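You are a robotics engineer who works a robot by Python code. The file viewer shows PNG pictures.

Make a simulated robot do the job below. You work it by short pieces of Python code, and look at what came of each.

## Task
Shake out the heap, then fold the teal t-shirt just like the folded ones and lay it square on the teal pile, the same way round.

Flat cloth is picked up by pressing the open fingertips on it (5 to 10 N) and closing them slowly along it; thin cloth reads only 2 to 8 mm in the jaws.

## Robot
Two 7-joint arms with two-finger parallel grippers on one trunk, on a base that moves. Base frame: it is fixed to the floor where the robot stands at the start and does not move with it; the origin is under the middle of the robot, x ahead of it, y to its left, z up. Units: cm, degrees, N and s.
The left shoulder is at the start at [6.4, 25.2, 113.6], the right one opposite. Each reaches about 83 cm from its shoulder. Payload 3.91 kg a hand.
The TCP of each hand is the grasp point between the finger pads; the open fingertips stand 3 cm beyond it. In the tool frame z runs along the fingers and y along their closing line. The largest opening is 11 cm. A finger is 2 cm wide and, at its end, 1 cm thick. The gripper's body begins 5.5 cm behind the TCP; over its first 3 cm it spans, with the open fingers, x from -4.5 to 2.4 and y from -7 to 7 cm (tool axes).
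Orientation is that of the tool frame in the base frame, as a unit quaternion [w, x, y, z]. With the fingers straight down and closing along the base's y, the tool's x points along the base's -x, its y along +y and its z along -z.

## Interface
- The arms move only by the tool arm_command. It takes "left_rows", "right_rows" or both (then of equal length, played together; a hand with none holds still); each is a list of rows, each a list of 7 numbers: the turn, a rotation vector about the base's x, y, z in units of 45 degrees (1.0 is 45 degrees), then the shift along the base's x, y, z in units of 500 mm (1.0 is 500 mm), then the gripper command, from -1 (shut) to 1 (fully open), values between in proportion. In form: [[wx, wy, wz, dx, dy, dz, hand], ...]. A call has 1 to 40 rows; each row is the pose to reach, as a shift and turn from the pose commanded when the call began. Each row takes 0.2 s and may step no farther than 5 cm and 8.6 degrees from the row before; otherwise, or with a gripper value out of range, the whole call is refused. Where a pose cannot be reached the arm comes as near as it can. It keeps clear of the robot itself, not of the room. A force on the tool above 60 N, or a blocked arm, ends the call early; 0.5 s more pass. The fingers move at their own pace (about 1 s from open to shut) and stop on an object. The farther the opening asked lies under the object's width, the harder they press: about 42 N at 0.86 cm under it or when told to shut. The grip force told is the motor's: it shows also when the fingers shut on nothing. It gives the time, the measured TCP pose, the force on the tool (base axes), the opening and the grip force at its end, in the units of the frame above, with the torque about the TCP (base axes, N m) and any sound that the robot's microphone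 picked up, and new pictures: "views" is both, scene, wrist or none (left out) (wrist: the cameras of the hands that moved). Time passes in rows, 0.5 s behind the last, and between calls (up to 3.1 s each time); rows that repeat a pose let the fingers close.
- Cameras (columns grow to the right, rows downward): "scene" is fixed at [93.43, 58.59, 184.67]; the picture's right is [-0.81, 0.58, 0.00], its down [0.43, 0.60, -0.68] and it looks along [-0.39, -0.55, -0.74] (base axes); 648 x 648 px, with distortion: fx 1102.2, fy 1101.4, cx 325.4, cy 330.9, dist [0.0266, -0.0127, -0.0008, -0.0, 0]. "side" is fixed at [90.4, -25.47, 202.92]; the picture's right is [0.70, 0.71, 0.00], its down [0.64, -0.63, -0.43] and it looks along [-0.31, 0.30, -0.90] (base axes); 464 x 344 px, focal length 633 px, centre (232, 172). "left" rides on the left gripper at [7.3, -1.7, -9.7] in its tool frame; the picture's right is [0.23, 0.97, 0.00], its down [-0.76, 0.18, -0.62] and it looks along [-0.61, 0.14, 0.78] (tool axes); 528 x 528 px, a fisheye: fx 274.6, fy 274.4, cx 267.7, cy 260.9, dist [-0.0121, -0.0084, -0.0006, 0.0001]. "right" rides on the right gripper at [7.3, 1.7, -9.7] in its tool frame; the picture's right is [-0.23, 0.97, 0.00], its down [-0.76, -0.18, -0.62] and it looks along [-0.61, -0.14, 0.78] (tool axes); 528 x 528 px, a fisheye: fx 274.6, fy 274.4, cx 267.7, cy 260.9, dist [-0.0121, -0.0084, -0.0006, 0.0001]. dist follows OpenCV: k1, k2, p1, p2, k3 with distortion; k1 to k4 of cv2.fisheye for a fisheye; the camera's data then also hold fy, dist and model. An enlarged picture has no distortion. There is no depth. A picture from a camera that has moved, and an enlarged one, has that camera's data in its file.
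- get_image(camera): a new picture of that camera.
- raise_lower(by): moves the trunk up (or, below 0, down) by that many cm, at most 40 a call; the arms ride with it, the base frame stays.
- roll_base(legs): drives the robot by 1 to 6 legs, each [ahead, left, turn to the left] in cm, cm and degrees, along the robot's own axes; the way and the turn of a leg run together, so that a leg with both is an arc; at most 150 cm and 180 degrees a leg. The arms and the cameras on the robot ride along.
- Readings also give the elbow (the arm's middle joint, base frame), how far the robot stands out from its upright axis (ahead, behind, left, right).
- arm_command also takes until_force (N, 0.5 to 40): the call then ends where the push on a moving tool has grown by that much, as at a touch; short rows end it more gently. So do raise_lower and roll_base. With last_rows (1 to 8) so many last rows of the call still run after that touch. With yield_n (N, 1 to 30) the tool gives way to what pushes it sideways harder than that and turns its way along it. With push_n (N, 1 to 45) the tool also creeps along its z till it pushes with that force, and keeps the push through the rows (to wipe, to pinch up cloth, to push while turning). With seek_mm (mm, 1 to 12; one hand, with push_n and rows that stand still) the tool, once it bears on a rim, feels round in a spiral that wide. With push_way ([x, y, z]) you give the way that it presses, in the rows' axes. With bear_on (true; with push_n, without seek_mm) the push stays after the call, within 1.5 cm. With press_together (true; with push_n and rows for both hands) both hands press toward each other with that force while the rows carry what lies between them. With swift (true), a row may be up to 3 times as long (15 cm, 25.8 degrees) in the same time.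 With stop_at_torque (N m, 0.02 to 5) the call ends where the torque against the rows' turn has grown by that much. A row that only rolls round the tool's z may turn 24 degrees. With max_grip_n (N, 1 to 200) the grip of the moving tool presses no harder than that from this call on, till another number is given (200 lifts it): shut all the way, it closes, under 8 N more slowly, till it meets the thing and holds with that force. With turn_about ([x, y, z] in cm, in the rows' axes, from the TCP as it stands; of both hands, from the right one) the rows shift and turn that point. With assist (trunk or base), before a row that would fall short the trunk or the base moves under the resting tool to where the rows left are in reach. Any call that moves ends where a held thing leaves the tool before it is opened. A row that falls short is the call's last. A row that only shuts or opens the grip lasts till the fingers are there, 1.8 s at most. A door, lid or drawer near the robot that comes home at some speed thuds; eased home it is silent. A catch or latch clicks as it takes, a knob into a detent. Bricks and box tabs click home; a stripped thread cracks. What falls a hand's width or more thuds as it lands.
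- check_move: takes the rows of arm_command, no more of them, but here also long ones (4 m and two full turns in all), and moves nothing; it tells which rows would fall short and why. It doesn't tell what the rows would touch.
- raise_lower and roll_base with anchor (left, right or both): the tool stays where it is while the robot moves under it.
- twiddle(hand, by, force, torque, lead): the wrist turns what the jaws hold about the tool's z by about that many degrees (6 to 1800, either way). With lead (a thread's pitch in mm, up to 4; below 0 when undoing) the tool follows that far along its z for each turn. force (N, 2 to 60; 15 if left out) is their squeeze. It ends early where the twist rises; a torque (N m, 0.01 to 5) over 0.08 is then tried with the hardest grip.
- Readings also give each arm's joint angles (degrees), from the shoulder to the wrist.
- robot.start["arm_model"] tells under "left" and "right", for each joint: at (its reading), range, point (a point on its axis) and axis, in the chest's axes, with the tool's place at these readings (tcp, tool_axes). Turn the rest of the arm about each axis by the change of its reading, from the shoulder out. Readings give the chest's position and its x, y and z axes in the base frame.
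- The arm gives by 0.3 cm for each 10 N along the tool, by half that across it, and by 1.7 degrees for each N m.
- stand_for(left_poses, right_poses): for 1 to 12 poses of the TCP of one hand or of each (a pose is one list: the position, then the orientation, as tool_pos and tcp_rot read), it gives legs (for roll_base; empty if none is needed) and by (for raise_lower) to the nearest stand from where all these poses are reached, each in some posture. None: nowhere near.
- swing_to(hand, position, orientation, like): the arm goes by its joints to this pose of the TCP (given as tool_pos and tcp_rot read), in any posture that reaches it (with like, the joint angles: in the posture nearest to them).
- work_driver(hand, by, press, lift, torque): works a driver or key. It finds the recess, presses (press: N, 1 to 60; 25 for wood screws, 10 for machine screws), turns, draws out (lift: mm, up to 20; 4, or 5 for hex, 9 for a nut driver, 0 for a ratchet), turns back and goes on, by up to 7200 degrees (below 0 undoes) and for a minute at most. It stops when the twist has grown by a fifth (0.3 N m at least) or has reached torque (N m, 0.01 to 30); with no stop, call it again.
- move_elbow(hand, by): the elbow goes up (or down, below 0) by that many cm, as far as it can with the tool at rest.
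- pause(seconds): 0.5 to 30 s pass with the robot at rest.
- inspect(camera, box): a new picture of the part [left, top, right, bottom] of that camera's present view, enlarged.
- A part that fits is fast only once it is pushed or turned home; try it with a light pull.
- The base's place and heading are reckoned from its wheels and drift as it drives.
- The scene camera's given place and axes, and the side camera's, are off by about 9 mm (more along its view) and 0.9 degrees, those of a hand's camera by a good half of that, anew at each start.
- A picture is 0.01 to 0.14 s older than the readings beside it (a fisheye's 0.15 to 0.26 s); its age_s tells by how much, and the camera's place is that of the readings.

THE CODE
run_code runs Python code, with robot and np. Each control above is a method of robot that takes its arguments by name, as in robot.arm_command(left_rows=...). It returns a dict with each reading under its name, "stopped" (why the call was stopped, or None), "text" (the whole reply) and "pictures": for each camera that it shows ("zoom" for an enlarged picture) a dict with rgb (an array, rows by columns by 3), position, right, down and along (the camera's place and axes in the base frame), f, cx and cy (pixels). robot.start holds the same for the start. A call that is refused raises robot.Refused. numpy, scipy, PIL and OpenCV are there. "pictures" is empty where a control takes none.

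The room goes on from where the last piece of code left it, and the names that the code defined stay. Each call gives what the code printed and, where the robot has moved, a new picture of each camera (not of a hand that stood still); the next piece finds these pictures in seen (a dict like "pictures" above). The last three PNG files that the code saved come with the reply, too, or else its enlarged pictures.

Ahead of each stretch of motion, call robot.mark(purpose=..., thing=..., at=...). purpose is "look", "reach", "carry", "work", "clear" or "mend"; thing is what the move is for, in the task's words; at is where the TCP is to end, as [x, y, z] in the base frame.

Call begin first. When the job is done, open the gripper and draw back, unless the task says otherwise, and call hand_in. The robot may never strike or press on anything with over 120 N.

Request:
begin()

```text
The code runs in /workdir/runs/start0.
t: 0.0
left_tool_pos: [33.6, 14.6, 114.25]
left_tcp_rot: [-0.003, 0.001, 1.0, 0.003]
left_contact_force: [0.0, 0.0, 0.0]
left_torque: [0.0, 0.0, 0.0]
left_finger_gap: 11.01
left_grip_force: 0.1
left_joint angles: [146.2, 40.5, -83.0, 124.2, 123.8, -98.4, 87.4]
left_elbow: [29.91, 44.58, 127.31]
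right_tool_pos: [26.71, -13.53, 116.38]
right_tcp_rot: [-0.004, 0.0, 1.0, -0.002]
right_contact_force: [0.0, 0.0, 0.0]
right_torque: [0.0, 0.0, 0.0]
right_finger_gap: 11.01
right_grip_force: 0.1
right_joint angles: [148.8, 38.3, -74.4, 131.0, -46.8, 98.1, -80.4]
right_elbow: [29.59, -43.5, 129.12]
trunk travel left (down, up): [-40.0, 11.5]
robot x, y, heading: [0.09, -0.03, 0.0]
stands out: [39.0, 29.0, 51.0, 51.0]
chest position: [4.58, 0.01, 114.54]
chest axes: [[0.8925, 0.0, -0.4511], [0.0, 1.0, 0.0], [0.4511, 0.0, 0.8925]]
at 0 s; pictures: scene, right, left, side
```

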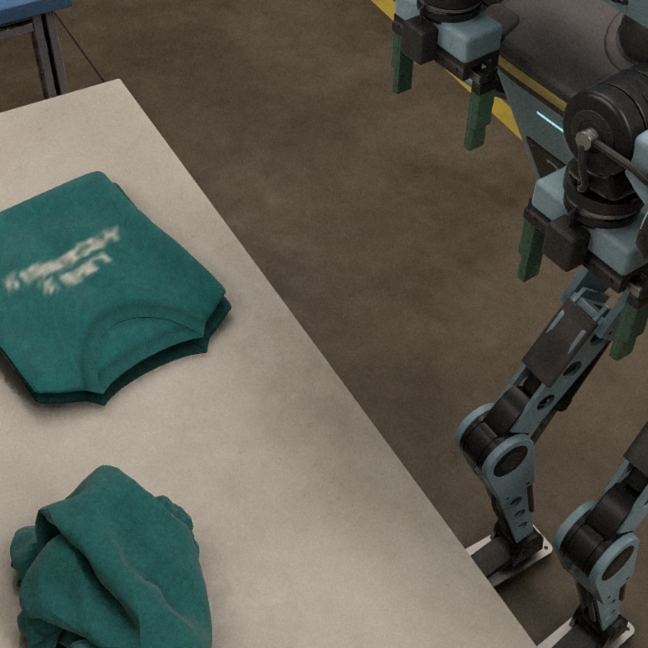

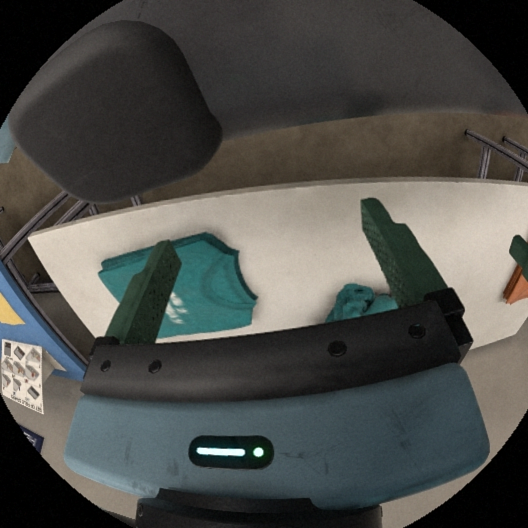

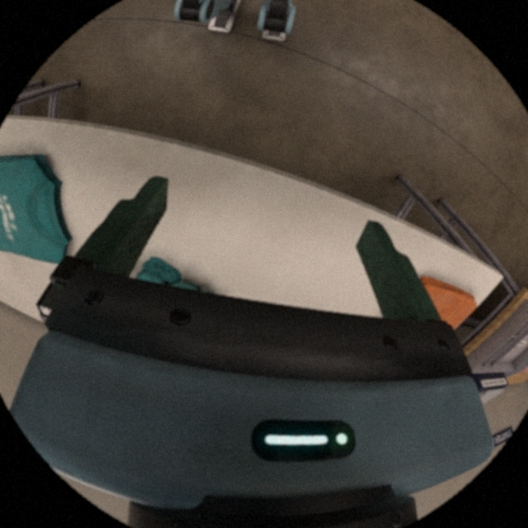

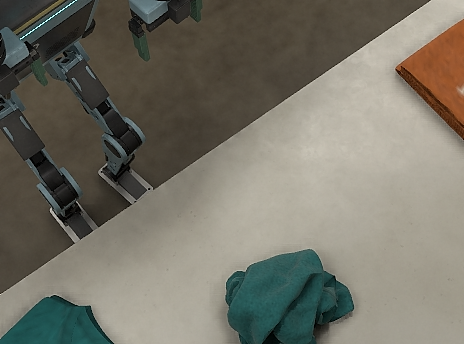

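```python
import numpy as np, cv2, json
from PIL import Image
s=robot.start
print(s.keys())
for k,v in s.items():
    if k not in('pictures','text'): print(k,v)
for k,p in s['pictures'].items():
    print(k,{a:(b if a!='rgb' else b.shape) for a,b in p.items()})
r=robot.inspect(camera='scene',box=[0,150,260,430])
print(r['text'])
r=robot.inspect(camera='scene',box=[0,430,230,648])
r=robot.inspect(camera='side',box=[200,220,380,344])
```

```text
dict_keys(['stopped', 'text', 't', 'left_tool_pos', 'left_tcp_rot', 'left_contact_force', 'left_torque', 'left_finger_gap', 'left_grip_force', 'left_joint angles', 'left_elbow', 'right_tool_pos', 'right_tcp_rot', 'right_contact_force', 'right_torque', 'right_finger_gap', 'right_grip_force', 'right_joint angles', 'right_elbow', 'trunk travel left (down, up)', 'robot x, y, heading', 'stands out', 'chest position', 'chest axes', 'pictures', 'arm_model'])
stopped None
t 0.0
left_tool_pos [33.6, 14.6, 114.25]
left_tcp_rot [-0.003, 0.001, 1.0, 0.003]
left_contact_force [0.0, 0.0, 0.0]
left_torque [0.0, 0.0, 0.0]
left_finger_gap 11.01
left_grip_force 0.1
left_joint angles [146.2, 40.5, -83.0, 124.2, 123.8, -98.4, 87.4]
left_elbow [29.91, 44.58, 127.31]
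right_tool_pos [26.71, -13.53, 116.38]
right_tcp_rot [-0.004, 0.0, 1.0, -0.002]
right_contact_force [0.0, 0.0, 0.0]
right_torque [0.0, 0.0, 0.0]
right_finger_gap 11.01
right_grip_force 0.1
right_joint angles [148.8, 38.3, -74.4, 131.0, -46.8, 98.1, -80.4]
right_elbow [29.59, -43.5, 129.12]
trunk travel left (down, up) [-40.0, 11.5]
robot x, y, heading [0.09, -0.03, 0.0]
stands out [39.0, 29.0, 51.0, 51.0]
chest position [4.58, 0.01, 114.54]
chest axes [[0.8925, 0.0, -0.4511], [0.0, 1.0, 0.0], [0.4511, 0.0, 0.8925]]
arm_model {'left': {'at': [146.17, 40.54, -82.98, 124.22, 123.77, -98.37, 87.42], 'range': [[-66.0, 170.0], [-23.0, 147.0], [-147.0, 147.0], [2.0, 144.0], [-164.0, 164.0], [-115.0, 115.0], [-172.0, 172.0]], 'point': [[2.0, 18.2, 0.0], [2.0, 25.2, 0.0], [6.22, 31.69, 6.3], [16.85, 44.57, 22.82], [18.09, 35.18, 26.83], [17.57, 14.52, 29.84], [20.02, 14.55, 24.92]], 'axis': [[0.0, -1.0, 0.0], [-0.8307, 0.0, 0.5567], [-0.4231, -0.65, -0.6313], [0.8687, -0.0929, -0.4865], [0.0249, 0.9892, -0.1444], [-0.8941, -0.0425, -0.4459], [-0.4461, -0.0052, 0.895]], 'slides': [False, False, False, False, False, False, False], 'tcp': [26.05, 14.62, 12.84], 'tool_axes': [[-0.895, 0.0024, -0.4461], [-0.0001, 1.0, 0.0058], [0.4461, 0.0052, -0.895]]}, 'right': {'at': [148.82, 38.28, -74.36, 131.0, -46.83, 98.05, -80.44], 'range': [[-66.0, 170.0], [-23.0, 147.0], [-147.0, 147.0], [2.0, 144.0], [-164.0, 164.0], [-115.0, 115.0], [-172.0, 172.0]], 'point': [[2.0, -18.2, 0.0], [2.0, -25.2, 0.0], [6.06, -31.39, 6.7], [15.76, -43.55, 24.3], [14.8, -33.86, 27.59], [10.46, -13.45, 28.63], [12.9, -13.47, 23.7]], 'axis': [[0.0, -1.0, 0.0], [0.8555, 0.0, -0.5178], [0.4065, -0.6195, 0.6716], [-0.9103, -0.2116, 0.3558], [-0.2076, 0.9769, 0.0499], [-0.884, -0.1655, -0.4372], [0.4438, -0.0033, -0.8961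]], 'slides': [False, False, False, False, False, False, False], 'tcp': [18.89, -13.52, 11.61], 'tool_axes': [[-0.8961, 0.0006, -0.4439], [0.002, 1.0, -0.0027], [0.4438, -0.0033, -0.8961]]}}
scene {'position': array([ 93.43,  58.59, 184.67]), 'right': array([-0.8139,  0.5811,  0.    ]), 'down': array([ 0.4282,  0.5997, -0.676 ]), 'along': array([-0.3928, -0.5502, -0.7369]), 'f': 1102.2, 'cx': 325.4, 'cy': 330.9, 'fy': 1101.4, 'dist': array([ 0.0266, -0.0127, -0.0008, -0.    ,  0.    ]), 'model': 'radial', 'age_s': 0.08, 'rgb': (648, 648, 3)}
right {'position': array([ 19.46, -11.84, 126.12]), 'right': array([ 0.2286,  0.9735, -0.0052]), 'down': array([ 0.7664, -0.1767,  0.6177]), 'along': array([ 0.6004, -0.1451, -0.7864]), 'f': 274.6, 'cx': 267.7, 'cy': 260.9, 'fy': 274.4, 'dist': array([-0.0121, -0.0084, -0.0006,  0.0001]), 'model': 'fisheye', 'age_s': 0.22, 'rgb': (528, 528, 3)}
left {'position': array([ 26.38,  12.91, 123.98]), 'right': array([-0.224 ,  0.9746,  0.0061]), 'down': array([0.7658, 0.1722, 0.6197]), 'along': array([ 0.6029,  0.1435, -0.7848]), 'f': 274.6, 'cx': 267.7, 'cy': 260.9, 'fy': 274.4, 'dist': array([-0.0121, -0.0084, -0.0006,  0.0001]), 'model': 'fisheye', 'age_s': 0.208, 'rgb': (528, 528, 3)}
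side {'position': array([ 90.4 , -25.47, 202.92]), 'right': array([0.7012, 0.713 , 0.    ]), 'down': array([ 0.6437, -0.633 , -0.43  ]), 'along': array([-0.3066,  0.3015, -0.9028]), 'f': 632.6, 'cx': 232.0, 'cy': 172.0, 'age_s': 0.079, 'rgb': (344, 464, 3)}
2.31 times; it has an f, cx and cy of its own
at 0 s; pictures: 002_zoom.png, 003_zoom.png, 004_zoom.png
```

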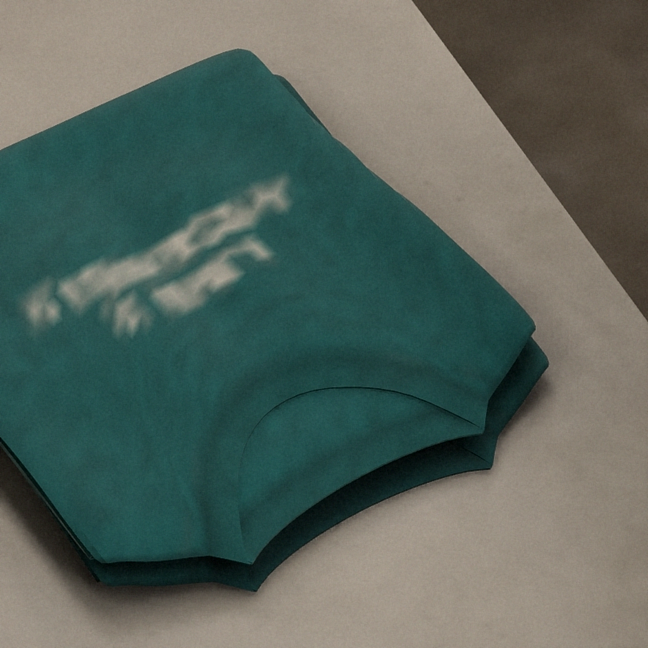

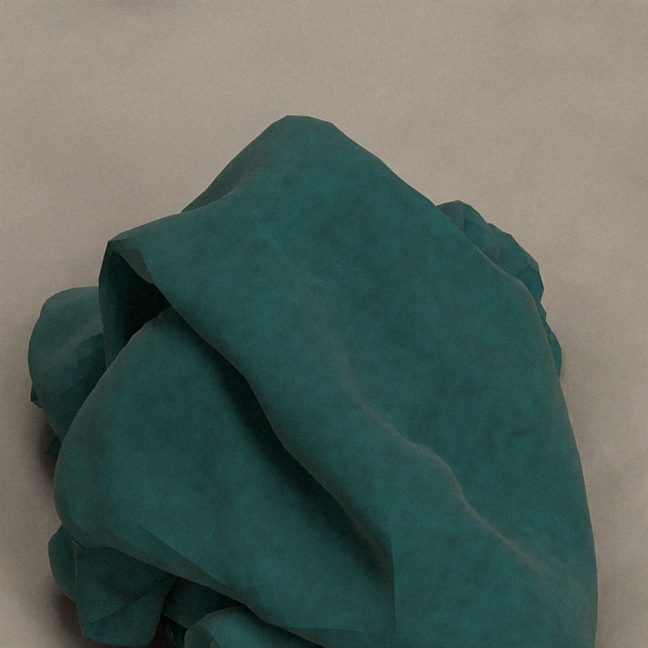

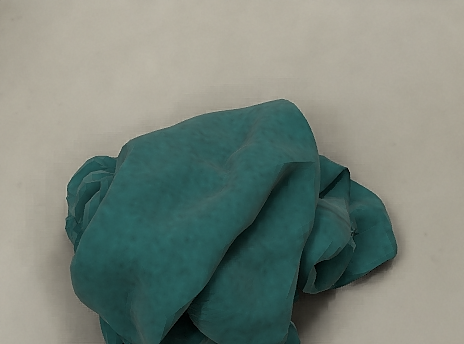

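```python
from scipy.spatial.transform import Rotation as Rot
def ray(p,uv):
    uv=np.atleast_2d(np.array(uv,float))
    K=np.array([[p['f'],0,p['cx']],[0,p.get('fy',p['f']),p['cy']],[0,0,1]])
    m=p.get('model')
    if m=='fisheye':
        xd=(uv[:,0]-K[0,2])/K[0,0]; yd=(uv[:,1]-K[1,2])/K[1,1]
        td=np.hypot(xd,yd); t=td.copy(); k=p['dist']
        for i in range(20):
            t=td/(1+k[0]*t**2+k[1]*t**4+k[2]*t**6+k[3]*t**8)
        s=np.sin(t)/np.maximum(td,1e-9)
        d=np.stack([xd*s,yd*s,np.cos(t)],1)
    else:
        dist=np.array(p['dist'],float) if m=='radial' else np.zeros(5)
        n=cv2.undistortPoints(uv.reshape(-1,1,2),K,dist).reshape(-1,2)
        d=np.c_[n,np.ones(len(n))]
    R=np.stack([p['right'],p['down'],p['along']],1)
    d=d@R.T
    return d/np.linalg.norm(d,axis=1,keepdims=True)
def onz(p,uv,z):
    d=ray(p,uv); o=np.array(p['position'])
    return np.squeeze(o+d*((z-o[2])/d[:,2:3]))
def proj(p,X):
    X=np.atleast_2d(np.array(X,float))
    R=np.stack([p['right'],p['down'],p['along']],1)
    c=(X-np.array(p['position']))@R
    m=p.get('model'); fy=p.get('fy',p['f'])
    if m=='fisheye':
        r=np.hypot(c[:,0],c[:,1]); t=np.arctan2(r,c[:,2]); k=p['dist']
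        td=t*(1+k[0]*t**2+k[1]*t**4+k[2]*t**6+k[3]*t**8)
        x=c[:,0]*td/np.maximum(r,1e-9); y=c[:,1]*td/np.maximum(r,1e-9)
    else:
        x=c[:,0]/c[:,2]; y=c[:,1]/c[:,2]
        if m=='radial':
            k1,k2,p1,p2,k3=p['dist']; r2=x*x+y*y; f=1+k1*r2+k2*r2**2+k3*r2**3
            x,y=x*f+2*p1*x*y+p2*(r2+2*x*x), y*f+p1*(r2+2*y*y)+2*p2*x*y
    return np.stack([p['f']*x+p['cx'],fy*y+p['cy']],1)
def tri(*obs):
    A=np.zeros((3,3));b=np.zeros(3)
    L=[]
    for p,uv in obs:
        d=ray(p,uv)[0];o=np.array(p['position']);M=np.eye(3)-np.outer(d,d);A+=M;b+=M@o;L.append((M,o))
    X=np.linalg.solve(A,b)
    return X.round(2),[round(float(np.linalg.norm(M@(X-o))),2) for M,o in L]
P0=s['pictures']
for k,p in P0.items():
    Image.fromarray(p['rgb']).resize((p['rgb'].shape[1]*2,p['rgb'].shape[0]*2),Image.LANCZOS).save(f'start_{k}.png')
print('table corner',tri((P0['scene'],(120,79)),(P0['right'],(28,235))))
print('pile collar',tri((P0['scene'],(206,338)),(P0['right'],(238,251)),(P0['side'],(91,306))))
print('pile sh',tri((P0['scene'],(226,292)),(P0['right'],(207,233)),(P0['side'],(53,295))))
print('orange',tri((P0['left'],(423,279)),(P0['side'],(397,68))))
```

```text
table corner (array([ 31.6 , -86.22,  78.02]), [0.4, 0.4])
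pile collar (array([ 50.67, -25.34,  81.34]), [1.14, 0.73, 0.93])
pile sh (array([ 44.5 , -29.48,  82.68]), [1.54, 0.94, 1.23])
orange (array([57.07, 60.36, 80.56]), [0.98, 0.98])
at 0 s; pictures: start_right.png, start_left.png, start_side.png
```

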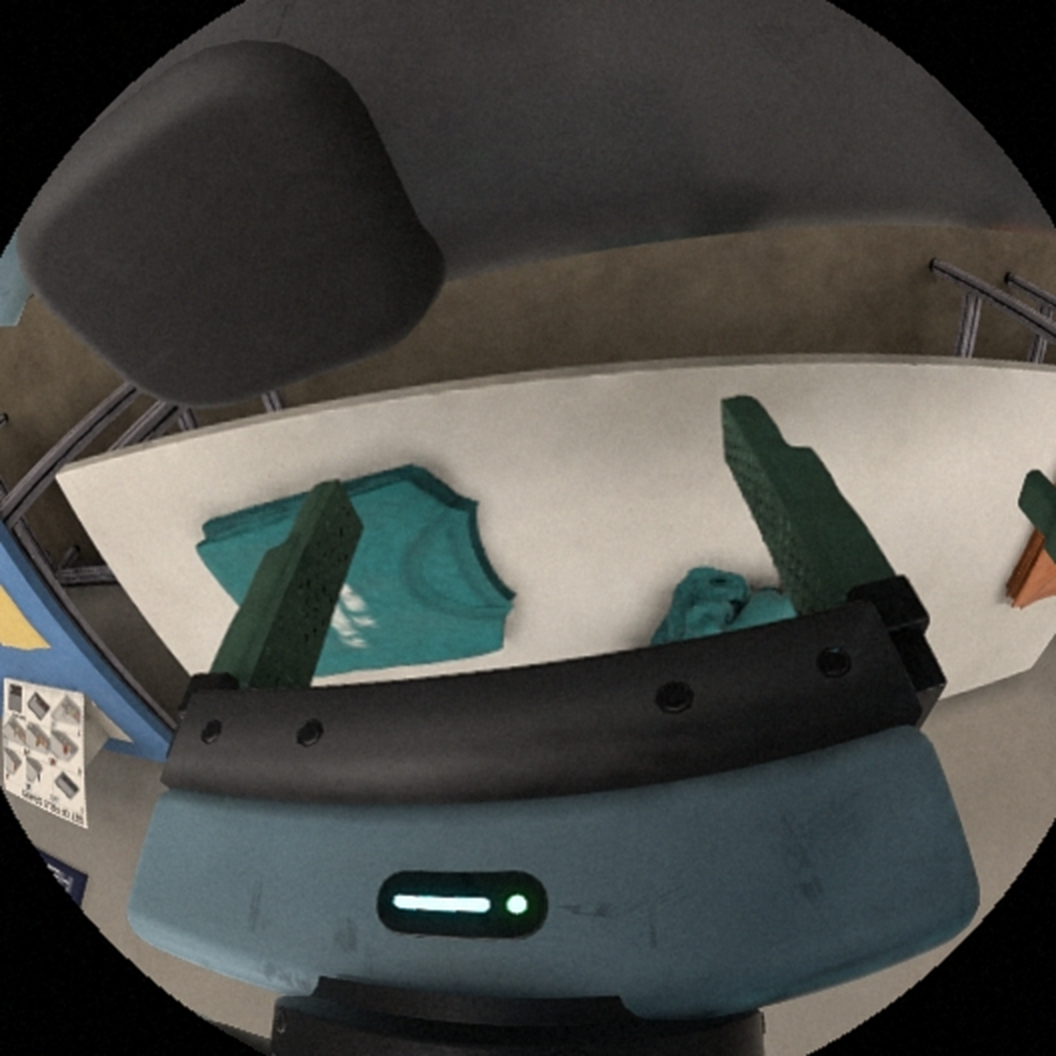

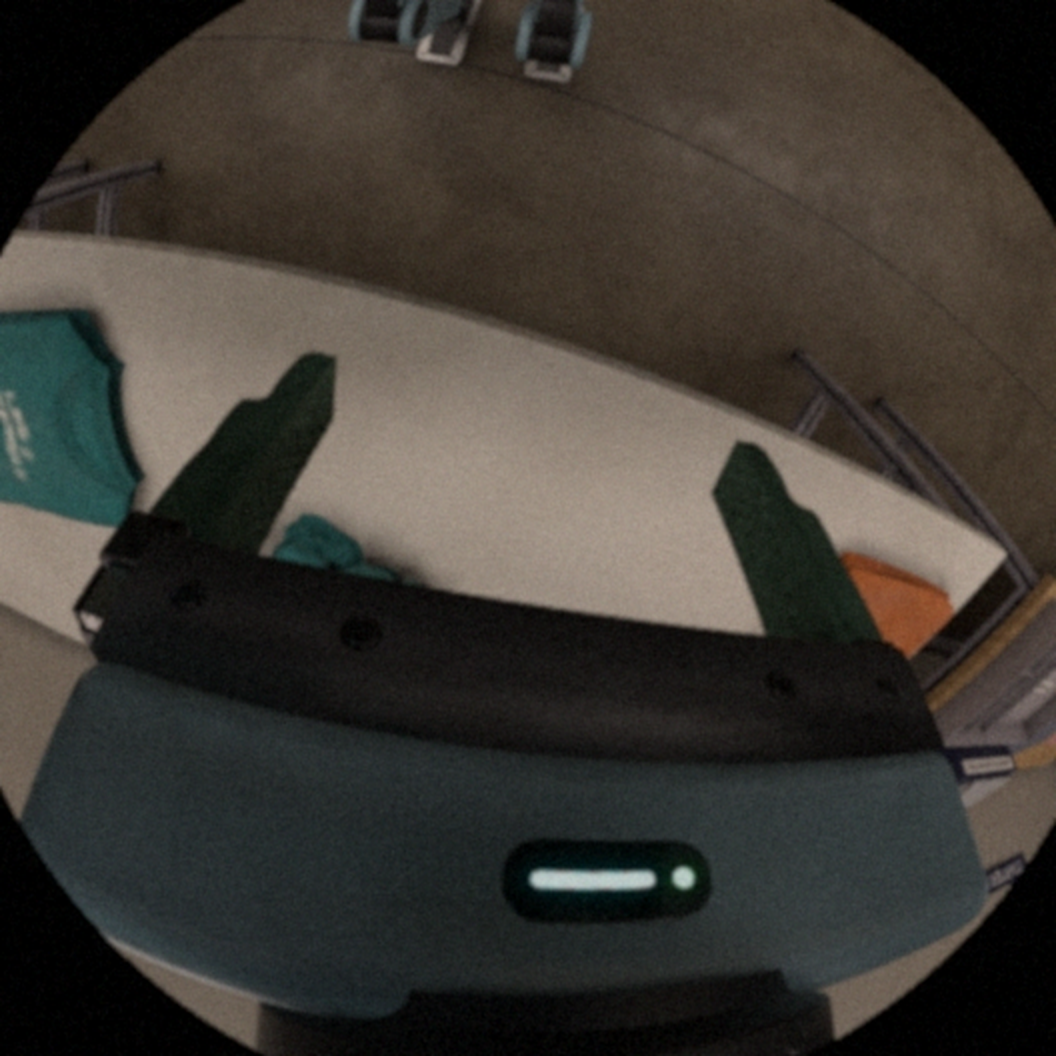

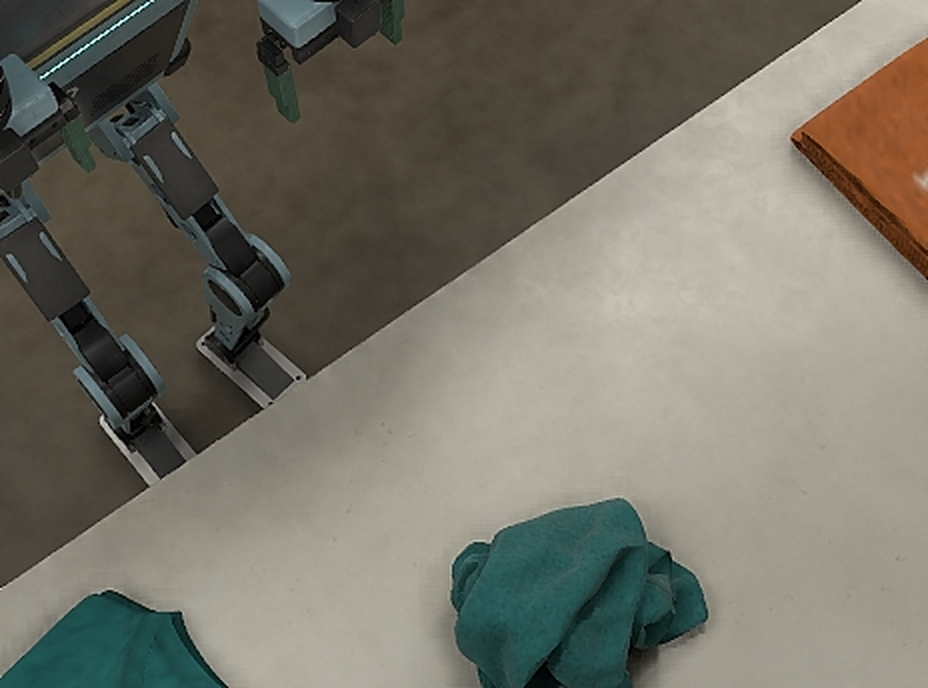

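```python
def ortho(p,z=78,xr=(20,125),yr=(-100,100),sc=5,grid=10):
    # up = +x, left=+y
    H=int((xr[1]-xr[0])*sc);W=int((yr[1]-yr[0])*sc)
    xs=xr[1]-(np.arange(H)+.5)/sc; ys=yr[1]-(np.arange(W)+.5)/sc
    X,Y=np.meshgrid(xs,ys,indexing='ij')
    uv=proj(p,np.c_[X.ravel(),Y.ravel(),np.full(X.size,z)]).astype(np.float32)
    if p.get('model')!='fisheye':
        c=(np.c_[X.ravel(),Y.ravel(),np.full(X.size,z)]-p['position'])@np.stack([p['right'],p['down'],p['along']],1)
        bad=(np.hypot(c[:,0],c[:,1])>0.9*c[:,2]); uv[bad]=-10
    im=cv2.remap(p['rgb'],uv[:,0].reshape(H,W),uv[:,1].reshape(H,W),cv2.INTER_CUBIC)
    if grid: im=addgrid(im,xr,yr,sc,grid)
    return im
def addgrid(im,xr,yr,sc,grid=10):
    im=np.ascontiguousarray(im); ov=im.copy(); H,W=im.shape[:2]
    for x in range(int(np.ceil(xr[0]/grid))*grid,int(xr[1])+1,grid):
        v=int((xr[1]-x)*sc); cv2.line(ov,(0,v),(W,v),(255,255,0),1)
    for y in range(int(np.ceil(yr[0]/grid))*grid,int(yr[1])+1,grid):
        u=int((yr[1]-y)*sc); cv2.line(ov,(u,0),(u,H),(255,255,0),1)
    im=cv2.addWeighted(im,.8,ov,.2,0)
    for x in range(int(np.ceil(xr[0]/grid))*grid,int(xr[1])+1,grid):
        v=int((xr[1]-x)*sc); cv2.putText(im,str(x),(2,v-2),0,.4,(255,60,60),1)
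    for y in range(int(np.ceil(yr[0]/grid))*grid,int(yr[1])+1,grid):
        u=int((yr[1]-y)*sc); cv2.putText(im,str(y),(u+2,12),0,.4,(255,60,60),1)
    return im
def save(n,im): Image.fromarray(im).save(n+'.png')
save('o1',np.vstack([ortho(P0['scene']),ortho(P0['side'])]))
save('o2',np.vstack([ortho(P0['left'],yr=(-100,120)),ortho(P0['right'],yr=(-100,120))]))
```

```text
at 0 s; pictures: o1.png, o2.png
```

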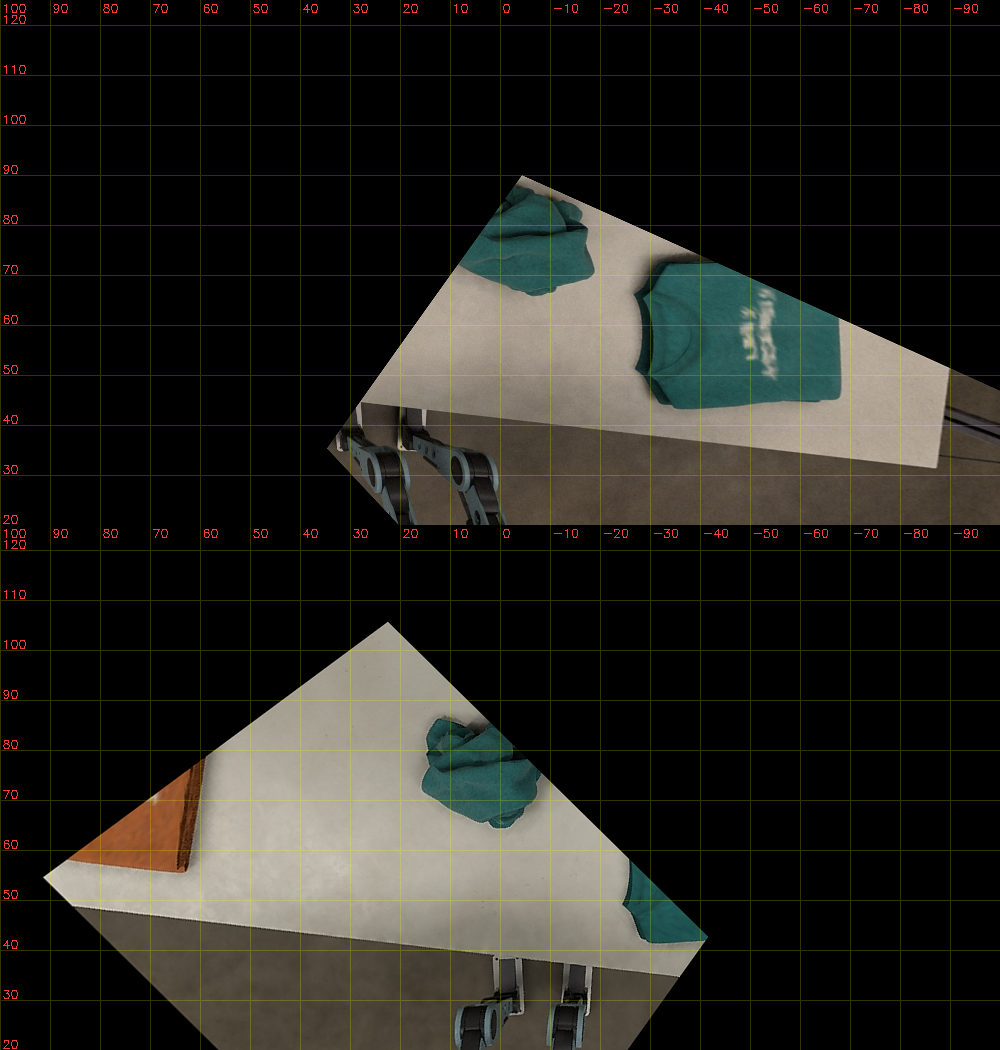

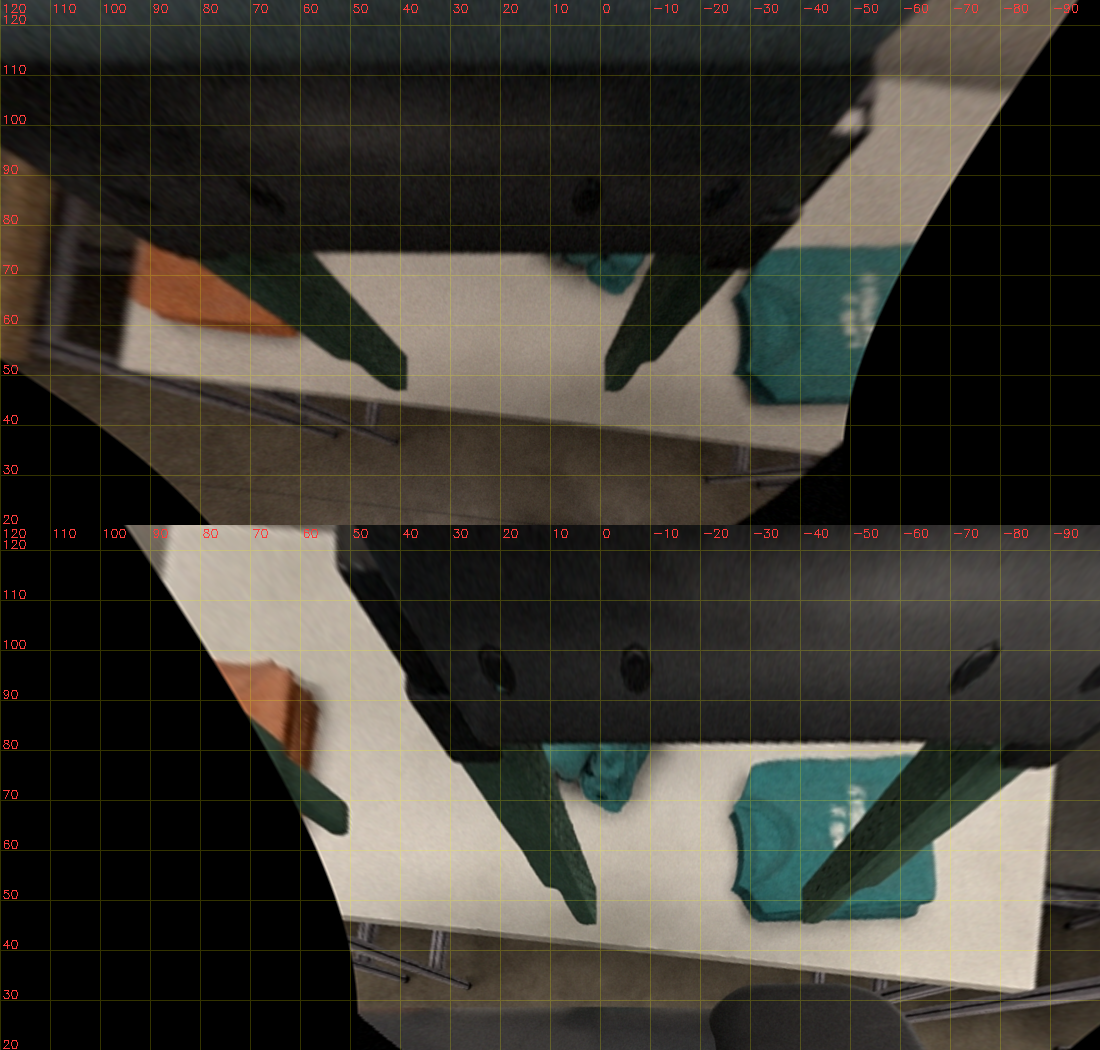

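```python
r=robot.inspect(camera='right',box=[85,215,275,355])
r=robot.inspect(camera='right',box=[0,320,120,440])
r=robot.inspect(camera='scene',box=[0,320,120,440])
```

```text
at 0 s; pictures: 005_zoom.png, 006_zoom.png, 007_zoom.png
```

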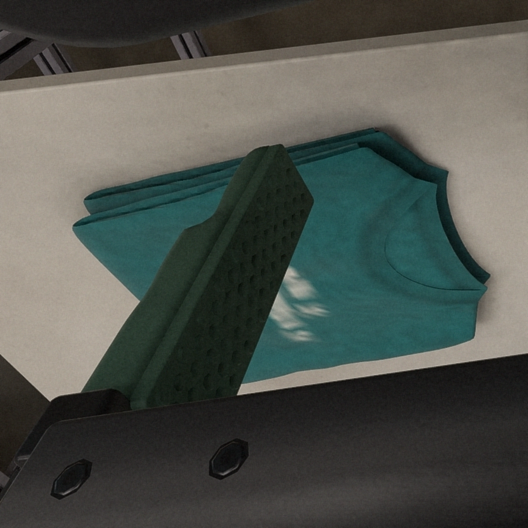

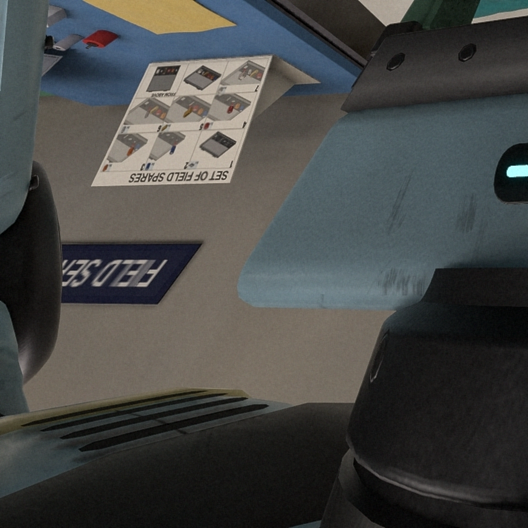

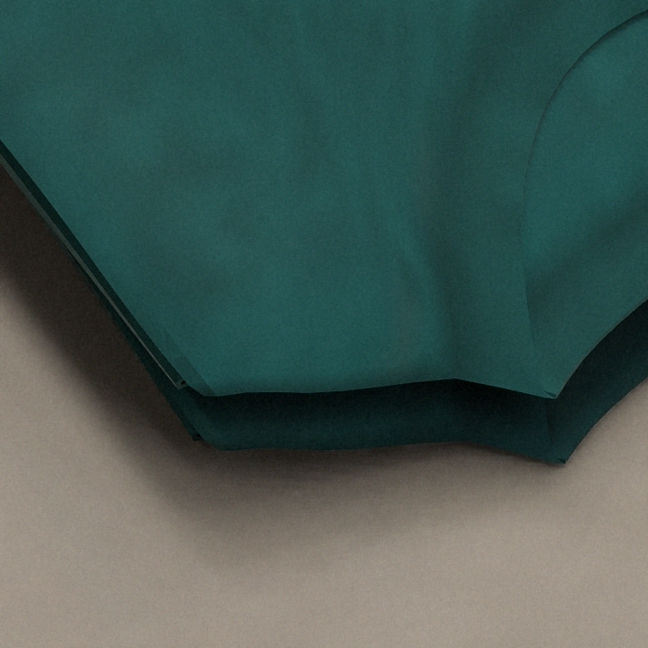

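```python
r=robot.inspect(camera='side',box=[280,265,370,340]); Zs=r['pictures']['zoom']
r=robot.inspect(camera='right',box=[315,270,405,335]); Zr=r['pictures']['zoom']
r=robot.inspect(camera='scene',box=[0,530,120,648]); Zc=r['pictures']['zoom']
print(tri((P0['scene'],(104,465)),(P0['side'],(229,319))))
print(tri((P0['scene'],(191,525)),(P0['side'],(236,272))))
```

```text
(array([72.97, -8.76, 91.79]), [0.34, 0.34])
(array([67.3 , -0.8 , 86.15]), [0.98, 0.98])
at 0 s; pictures: 008_zoom.png, 009_zoom.png, 010_zoom.png
```

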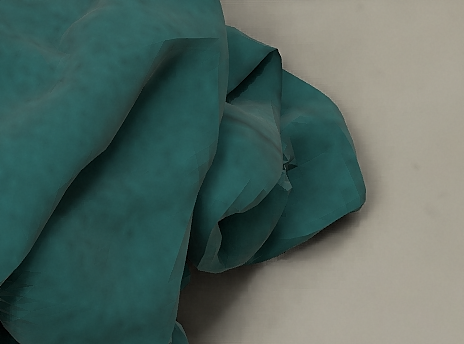

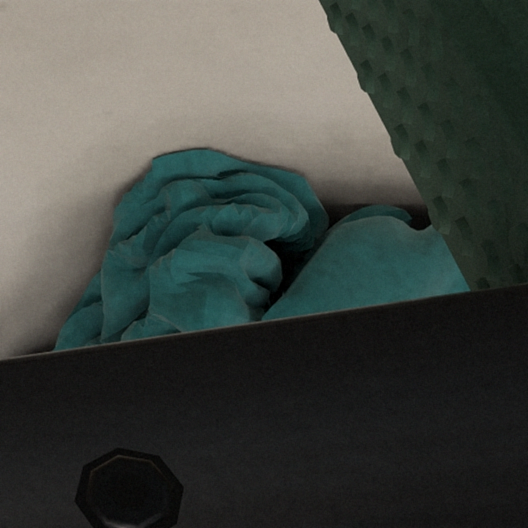

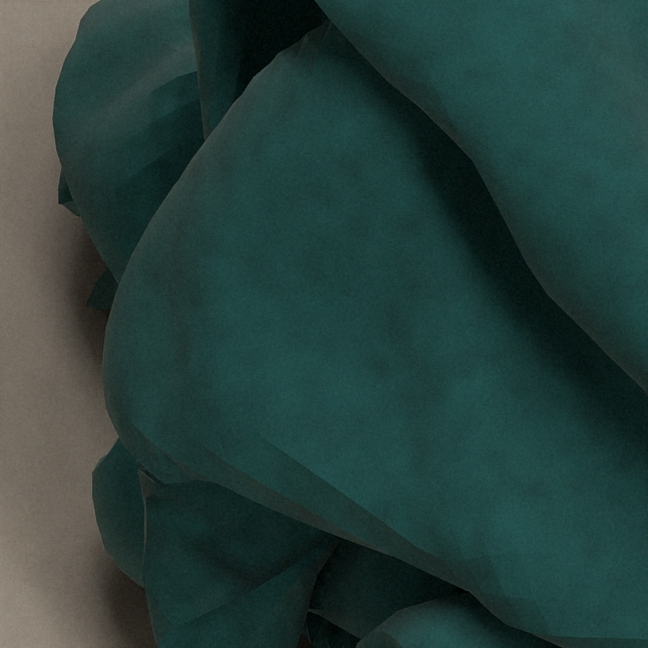

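```python
def q2R(q): return Rot.from_quat([q[1],q[2],q[3],q[0]])
def R2q(R):
    q=R.as_quat(); return [float(q[3]),float(q[0]),float(q[1]),float(q[2])]
DOWN=q2R([0,0,1,0])
def ori(yaw=0,tilt=0,tdir=0):
    # yaw about vertical, then fingers lean by tilt toward heading tdir
    ax=np.array([np.sin(np.radians(tdir)),-np.cos(np.radians(tdir)),0])
    return Rot.from_rotvec(ax*np.radians(tilt))*Rot.from_euler('z',yaw,degrees=True)*DOWN
print(ori(0,30,0).apply([0,0,1]))
for x in (65,75,85,95,105):
    for t in (0,40):
        r=robot.stand_for(left_poses=[[x,20,81]+R2q(ori(0,t))])
        print(x,t,r if not isinstance(r,dict) else {k:v for k,v in r.items() if k!='pictures'})
r=robot.check_move(left_rows=[[0,0,0,(75-33.6)/50,0,(81-114.25)/50,1]])
print(r['text'])
```

```text
[ 0.5        0.        -0.8660254]
65 0 {'stopped': None, 'text': 'legs: [[7.5, 0.0, 0.0]]\nby: -10.0', 'legs': [[7.5, 0.0, 0.0]], 'by': -10.0}
65 40 {'stopped': None, 'text': 'legs: []\nby: 0.0', 'legs': [], 'by': 0.0}
75 0 {'stopped': None, 'text': 'legs: [[22.5, 0.0, 0.0]]\nby: 0.0', 'legs': [[22.5, 0.0, 0.0]], 'by': 0.0}
75 40 {'stopped': None, 'text': 'legs: [[7.5, 0.0, 0.0]]\nby: -10.0', 'legs': [[7.5, 0.0, 0.0]], 'by': -10.0}
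85 0 {'stopped': None, 'text': 'legs: [[30.0, 0.0, 0.0]]\nby: 0.0', 'legs': [[30.0, 0.0, 0.0]], 'by': 0.0}
85 40 {'stopped': None, 'text': 'legs: [[15.0, 0.0, 0.0]]\nby: -10.0', 'legs': [[15.0, 0.0, 0.0]], 'by': -10.0}
95 0 {'stopped': None, 'text': 'legs: [[30.0, 0.0, 0.0], [0.0, 0.0, -15.0]]\nby: -10.0', 'legs': [[30.0, 0.0, 0.0], [0.0, 0.0, -15.0]], 'by': -10.0}
95 40 {'stopped': None, 'text': 'legs: [[30.0, 0.0, 0.0]]\nby: 0.0', 'legs': [[30.0, 0.0, 0.0]], 'by': 0.0}
105 0 {'stopped': None, 'text': 'legs: [[30.0, 15.0, 0.0], [0.0, 0.0, -30.0]]\nby: -10.0', 'legs': [[30.0, 15.0, 0.0], [0.0, 0.0, -30.0]], 'by': -10.0}
105 40 {'stopped': None, 'text': 'legs: [[30.0, 0.0, 0.0], [0.0, 0.0, -15.0]]\nby: -10.0', 'legs': [[30.0, 0.0, 0.0], [0.0, 0.0, -15.0]], 'by': -10.0}
left hand would fall short: row 1 (row 1: the arm is stretched; short by 7.6 cm and 0.0 degrees; no clear posture reaches the last pose from here; it does with the base 10.0 cm ahead and 0.0 to the left and the trunk moved by -15.0; with assist the robot looks for a place from which the rows are in reach)
at 0 s; pictures: scene, side
```

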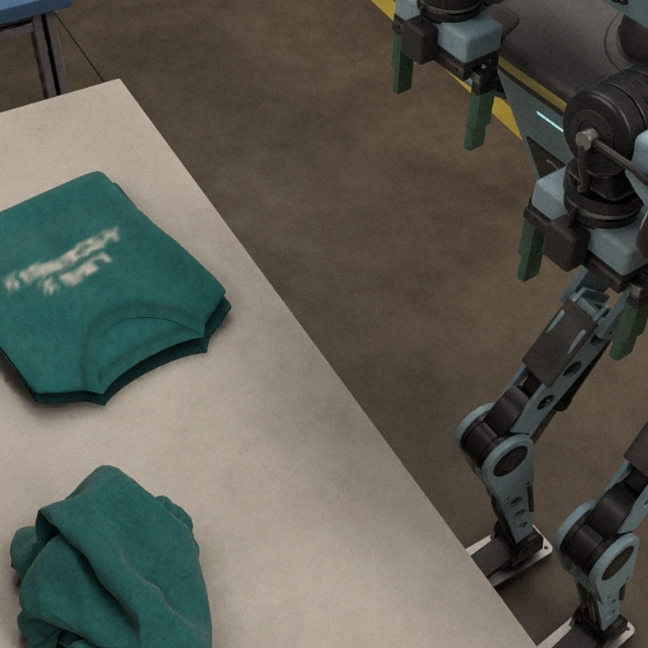

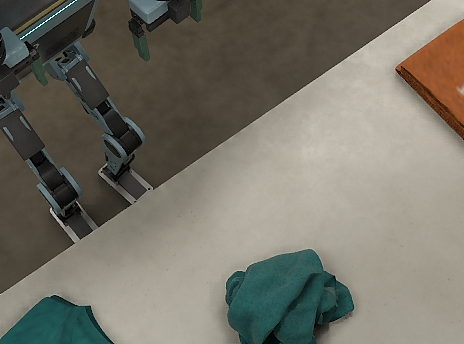

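```python
print('knee R',tri((P0['scene'],(512,458)),(P0['side'],(47,194))))
print('knee L',tri((P0['scene'],(620,563)),(P0['side'],(112,147))))
print('hip',tri((P0['scene'],(590,295)),(P0['side'],(5,105))))
print('led',tri((P0['scene'],(538,112)),(P0['side'],(22,38))))
# table edge from each camera at z=78
for k,pts in dict(scene=[(120,79),(537,648)],side=[(0,293),(431,0)],left=[(10,118),(502,277)],right=[(28,236),(520,185)]).items():
    print(k,onz(P0[k],pts,78).round(1))
r=robot.inspect(camera='side',box=[305,270,365,330]); Zs=r['pictures']['zoom']
```

```text
knee R (array([  2.16, -12.61,  33.6 ]), [1.8, 1.8])
knee L (array([ 1.26, 11.45, 30.86]), [1.06, 1.06])
hip (array([-2.27, -8.76, 73.42]), [1.59, 1.59])
led (array([ 20.26,  -4.73, 116.78]), [1.22, 1.22])
scene [[ 31.3 -86.9  78. ]
 [ 44.7  28.   78. ]]
side [[ 34.5 -35.8  78. ]
 [ 48.9  85.5  78. ]]
left [[ 34.8 -43.7  78. ]
 [ 51.7  95.3  78. ]]
right [[ 31.8 -85.8  78. ]
 [ 46.6  48.   78. ]]
at 0 s; pictures: 023_zoom.png
```

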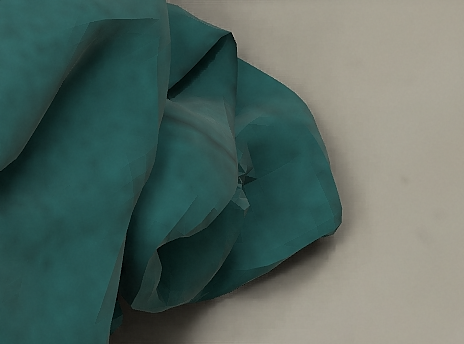

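```python
from scipy.interpolate import PchipInterpolator, CubicSpline
from scipy.spatial.transform import Slerp, RotationSpline
ST=dict(s)
def upd(r,show=True):
    for k,v in r.items():
        if k not in('pictures','text'): ST[k]=v
    if show:
        print('stopped:',r.get('stopped'),'t',r.get('t'))
        for h in('left','right'):
            if h+'_tool_pos' in r: print(' ',h,r[h+'_tool_pos'],'T',toT(r[h+'_tool_pos']).round(1),'F',r[h+'_contact_force'],'gap',r[h+'_finger_gap'],'gf',r[h+'_grip_force'],'J',r[h+'_joint angles'])
    return r
HD=-6.7
RT=Rot.from_euler('z',HD,degrees=True); OT=np.array([42.6,17,0.])
def toT(X): return RT.inv().apply(np.array(X,float)-OT)
def frT(X): return RT.apply(np.array(X,float))+OT
robot.mark(purpose='reach',thing='the heap',at=[62,28,114])
r=upd(robot.roll_base(legs=[[27,19,HD]]))
print(r['text'])
```

```text
stopped: None t 2.7
  left [63.07, 28.1, 114.21] T [ 19.   13.4 114.2] F [-0.2, 0.3, 0.1] gap 11.01 gf 0.1 J [146.2, 40.5, -83.0, 124.2, 123.8, -98.4, 87.4]
  right [53.01, 0.89, 116.37] T [ 12.2 -14.8 116.4] F [0.0, -0.1, 0.1] gap 11.01 gf 0.2 J [148.8, 38.3, -74.4, 131.0, -46.8, 98.1, -80.4]
t: 2.7
left_tool_pos: [63.07, 28.1, 114.21]
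left_tcp_rot: [-0.002, 0.058, 0.998, 0.003]
left_contact_force: [-0.2, 0.3, 0.1]
left_torque: [-0.03, -0.02, 0.0]
left_finger_gap: 11.01
left_grip_force: 0.1
left_joint angles: [146.2, 40.5, -83.0, 124.2, 123.8, -98.4, 87.4]
left_elbow: [62.79, 58.2, 127.29]
right_tool_pos: [53.01, 0.89, 116.37]
right_tcp_rot: [-0.004, 0.057, 0.998, -0.002]
right_contact_force: [0.0, -0.1, 0.1]
right_torque: [0.02, -0.01, 0.0]
right_finger_gap: 11.01
right_grip_force: 0.2
right_joint angles: [148.8, 38.3, -74.4, 131.0, -46.8, 98.1, -80.4]
right_elbow: [52.51, -29.31, 129.11]
trunk travel left (down, up): [-40.0, 11.5]
robot x, y, heading: [27.79, 17.29, -6.8]
stands out: [39.0, 29.0, 51.0, 51.0]
chest position: [32.58, 16.84, 114.54]
chest axes: [[0.8866, -0.101, -0.4513], [0.1131, 0.9936, -0.0002], [0.4484, -0.0509, 0.8924]]
at 3 s; pictures: scene, right, left, side
```

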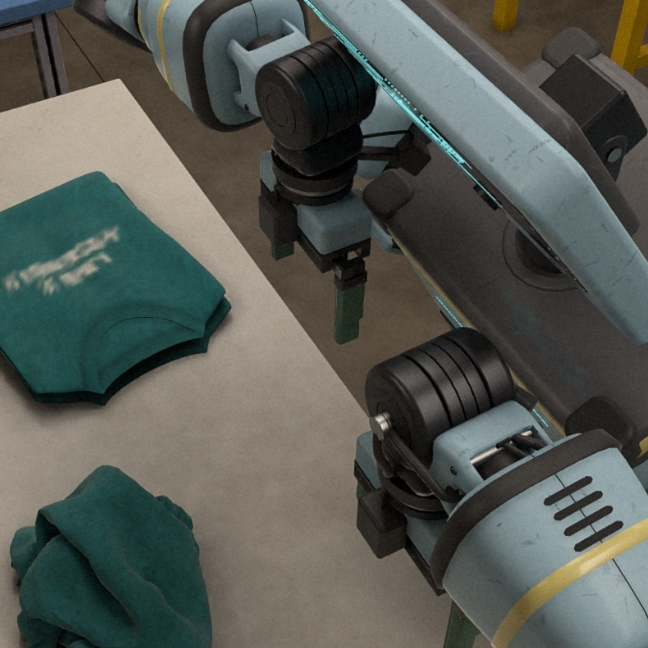

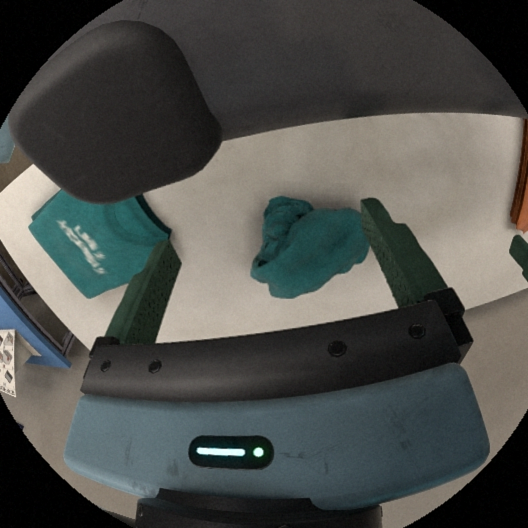

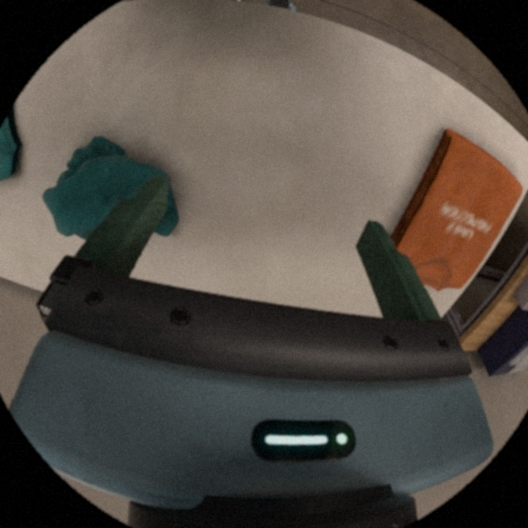

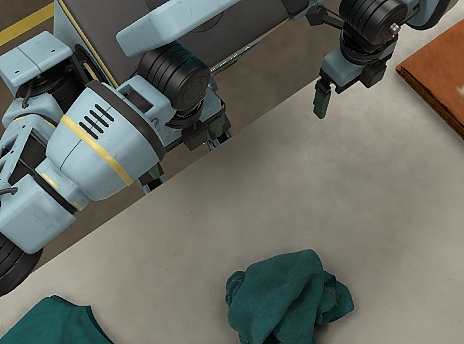

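```python
P1=dict(seen)
Z1=robot.inspect(camera='right',box=[240,180,380,320])['pictures']['zoom']
Z2=robot.inspect(camera='left',box=[380,110,528,310])['pictures']['zoom']
Z3=robot.inspect(camera='right',box=[15,160,185,320])['pictures']['zoom']
```

```text
at 3 s; pictures: 026_zoom.png, 027_zoom.png, 028_zoom.png
```

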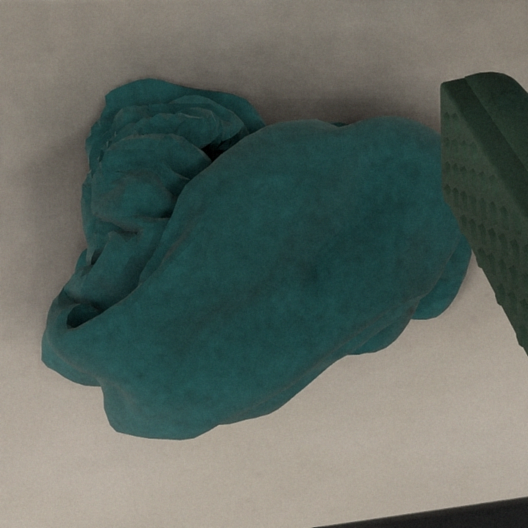

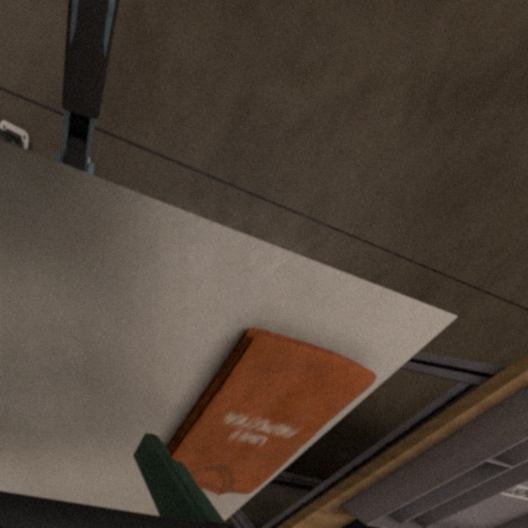

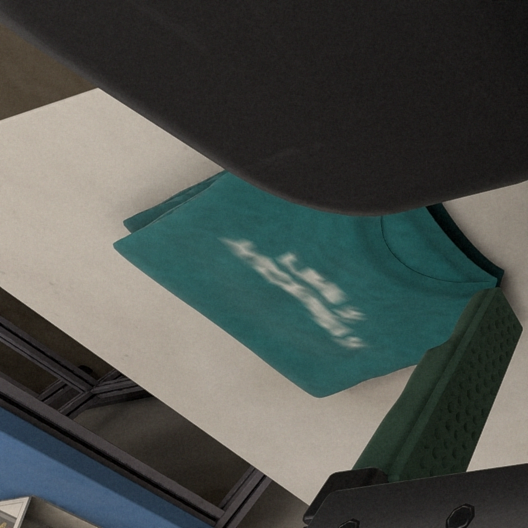

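```python
def gam(im,g=0.65): return (255*(im/255.)**g).astype(np.uint8)
Za=robot.inspect(camera='scene',box=[5,455,125,575])['pictures']['zoom']
Zb=robot.inspect(camera='right',box=[245,240,315,310])['pictures']['zoom']
Zc=robot.inspect(camera='side',box=[215,270,315,344])['pictures']['zoom']
Zd=robot.inspect(camera='left',box=[35,125,185,255])['pictures']['zoom']
save('a',gam(Za['rgb']));save('b',np.hstack([gam(Zb['rgb']),gam(Zd['rgb'])]));save('c',gam(Zc['rgb']))
```

```text
at 3 s; pictures: a.png, b.png, c.png
```

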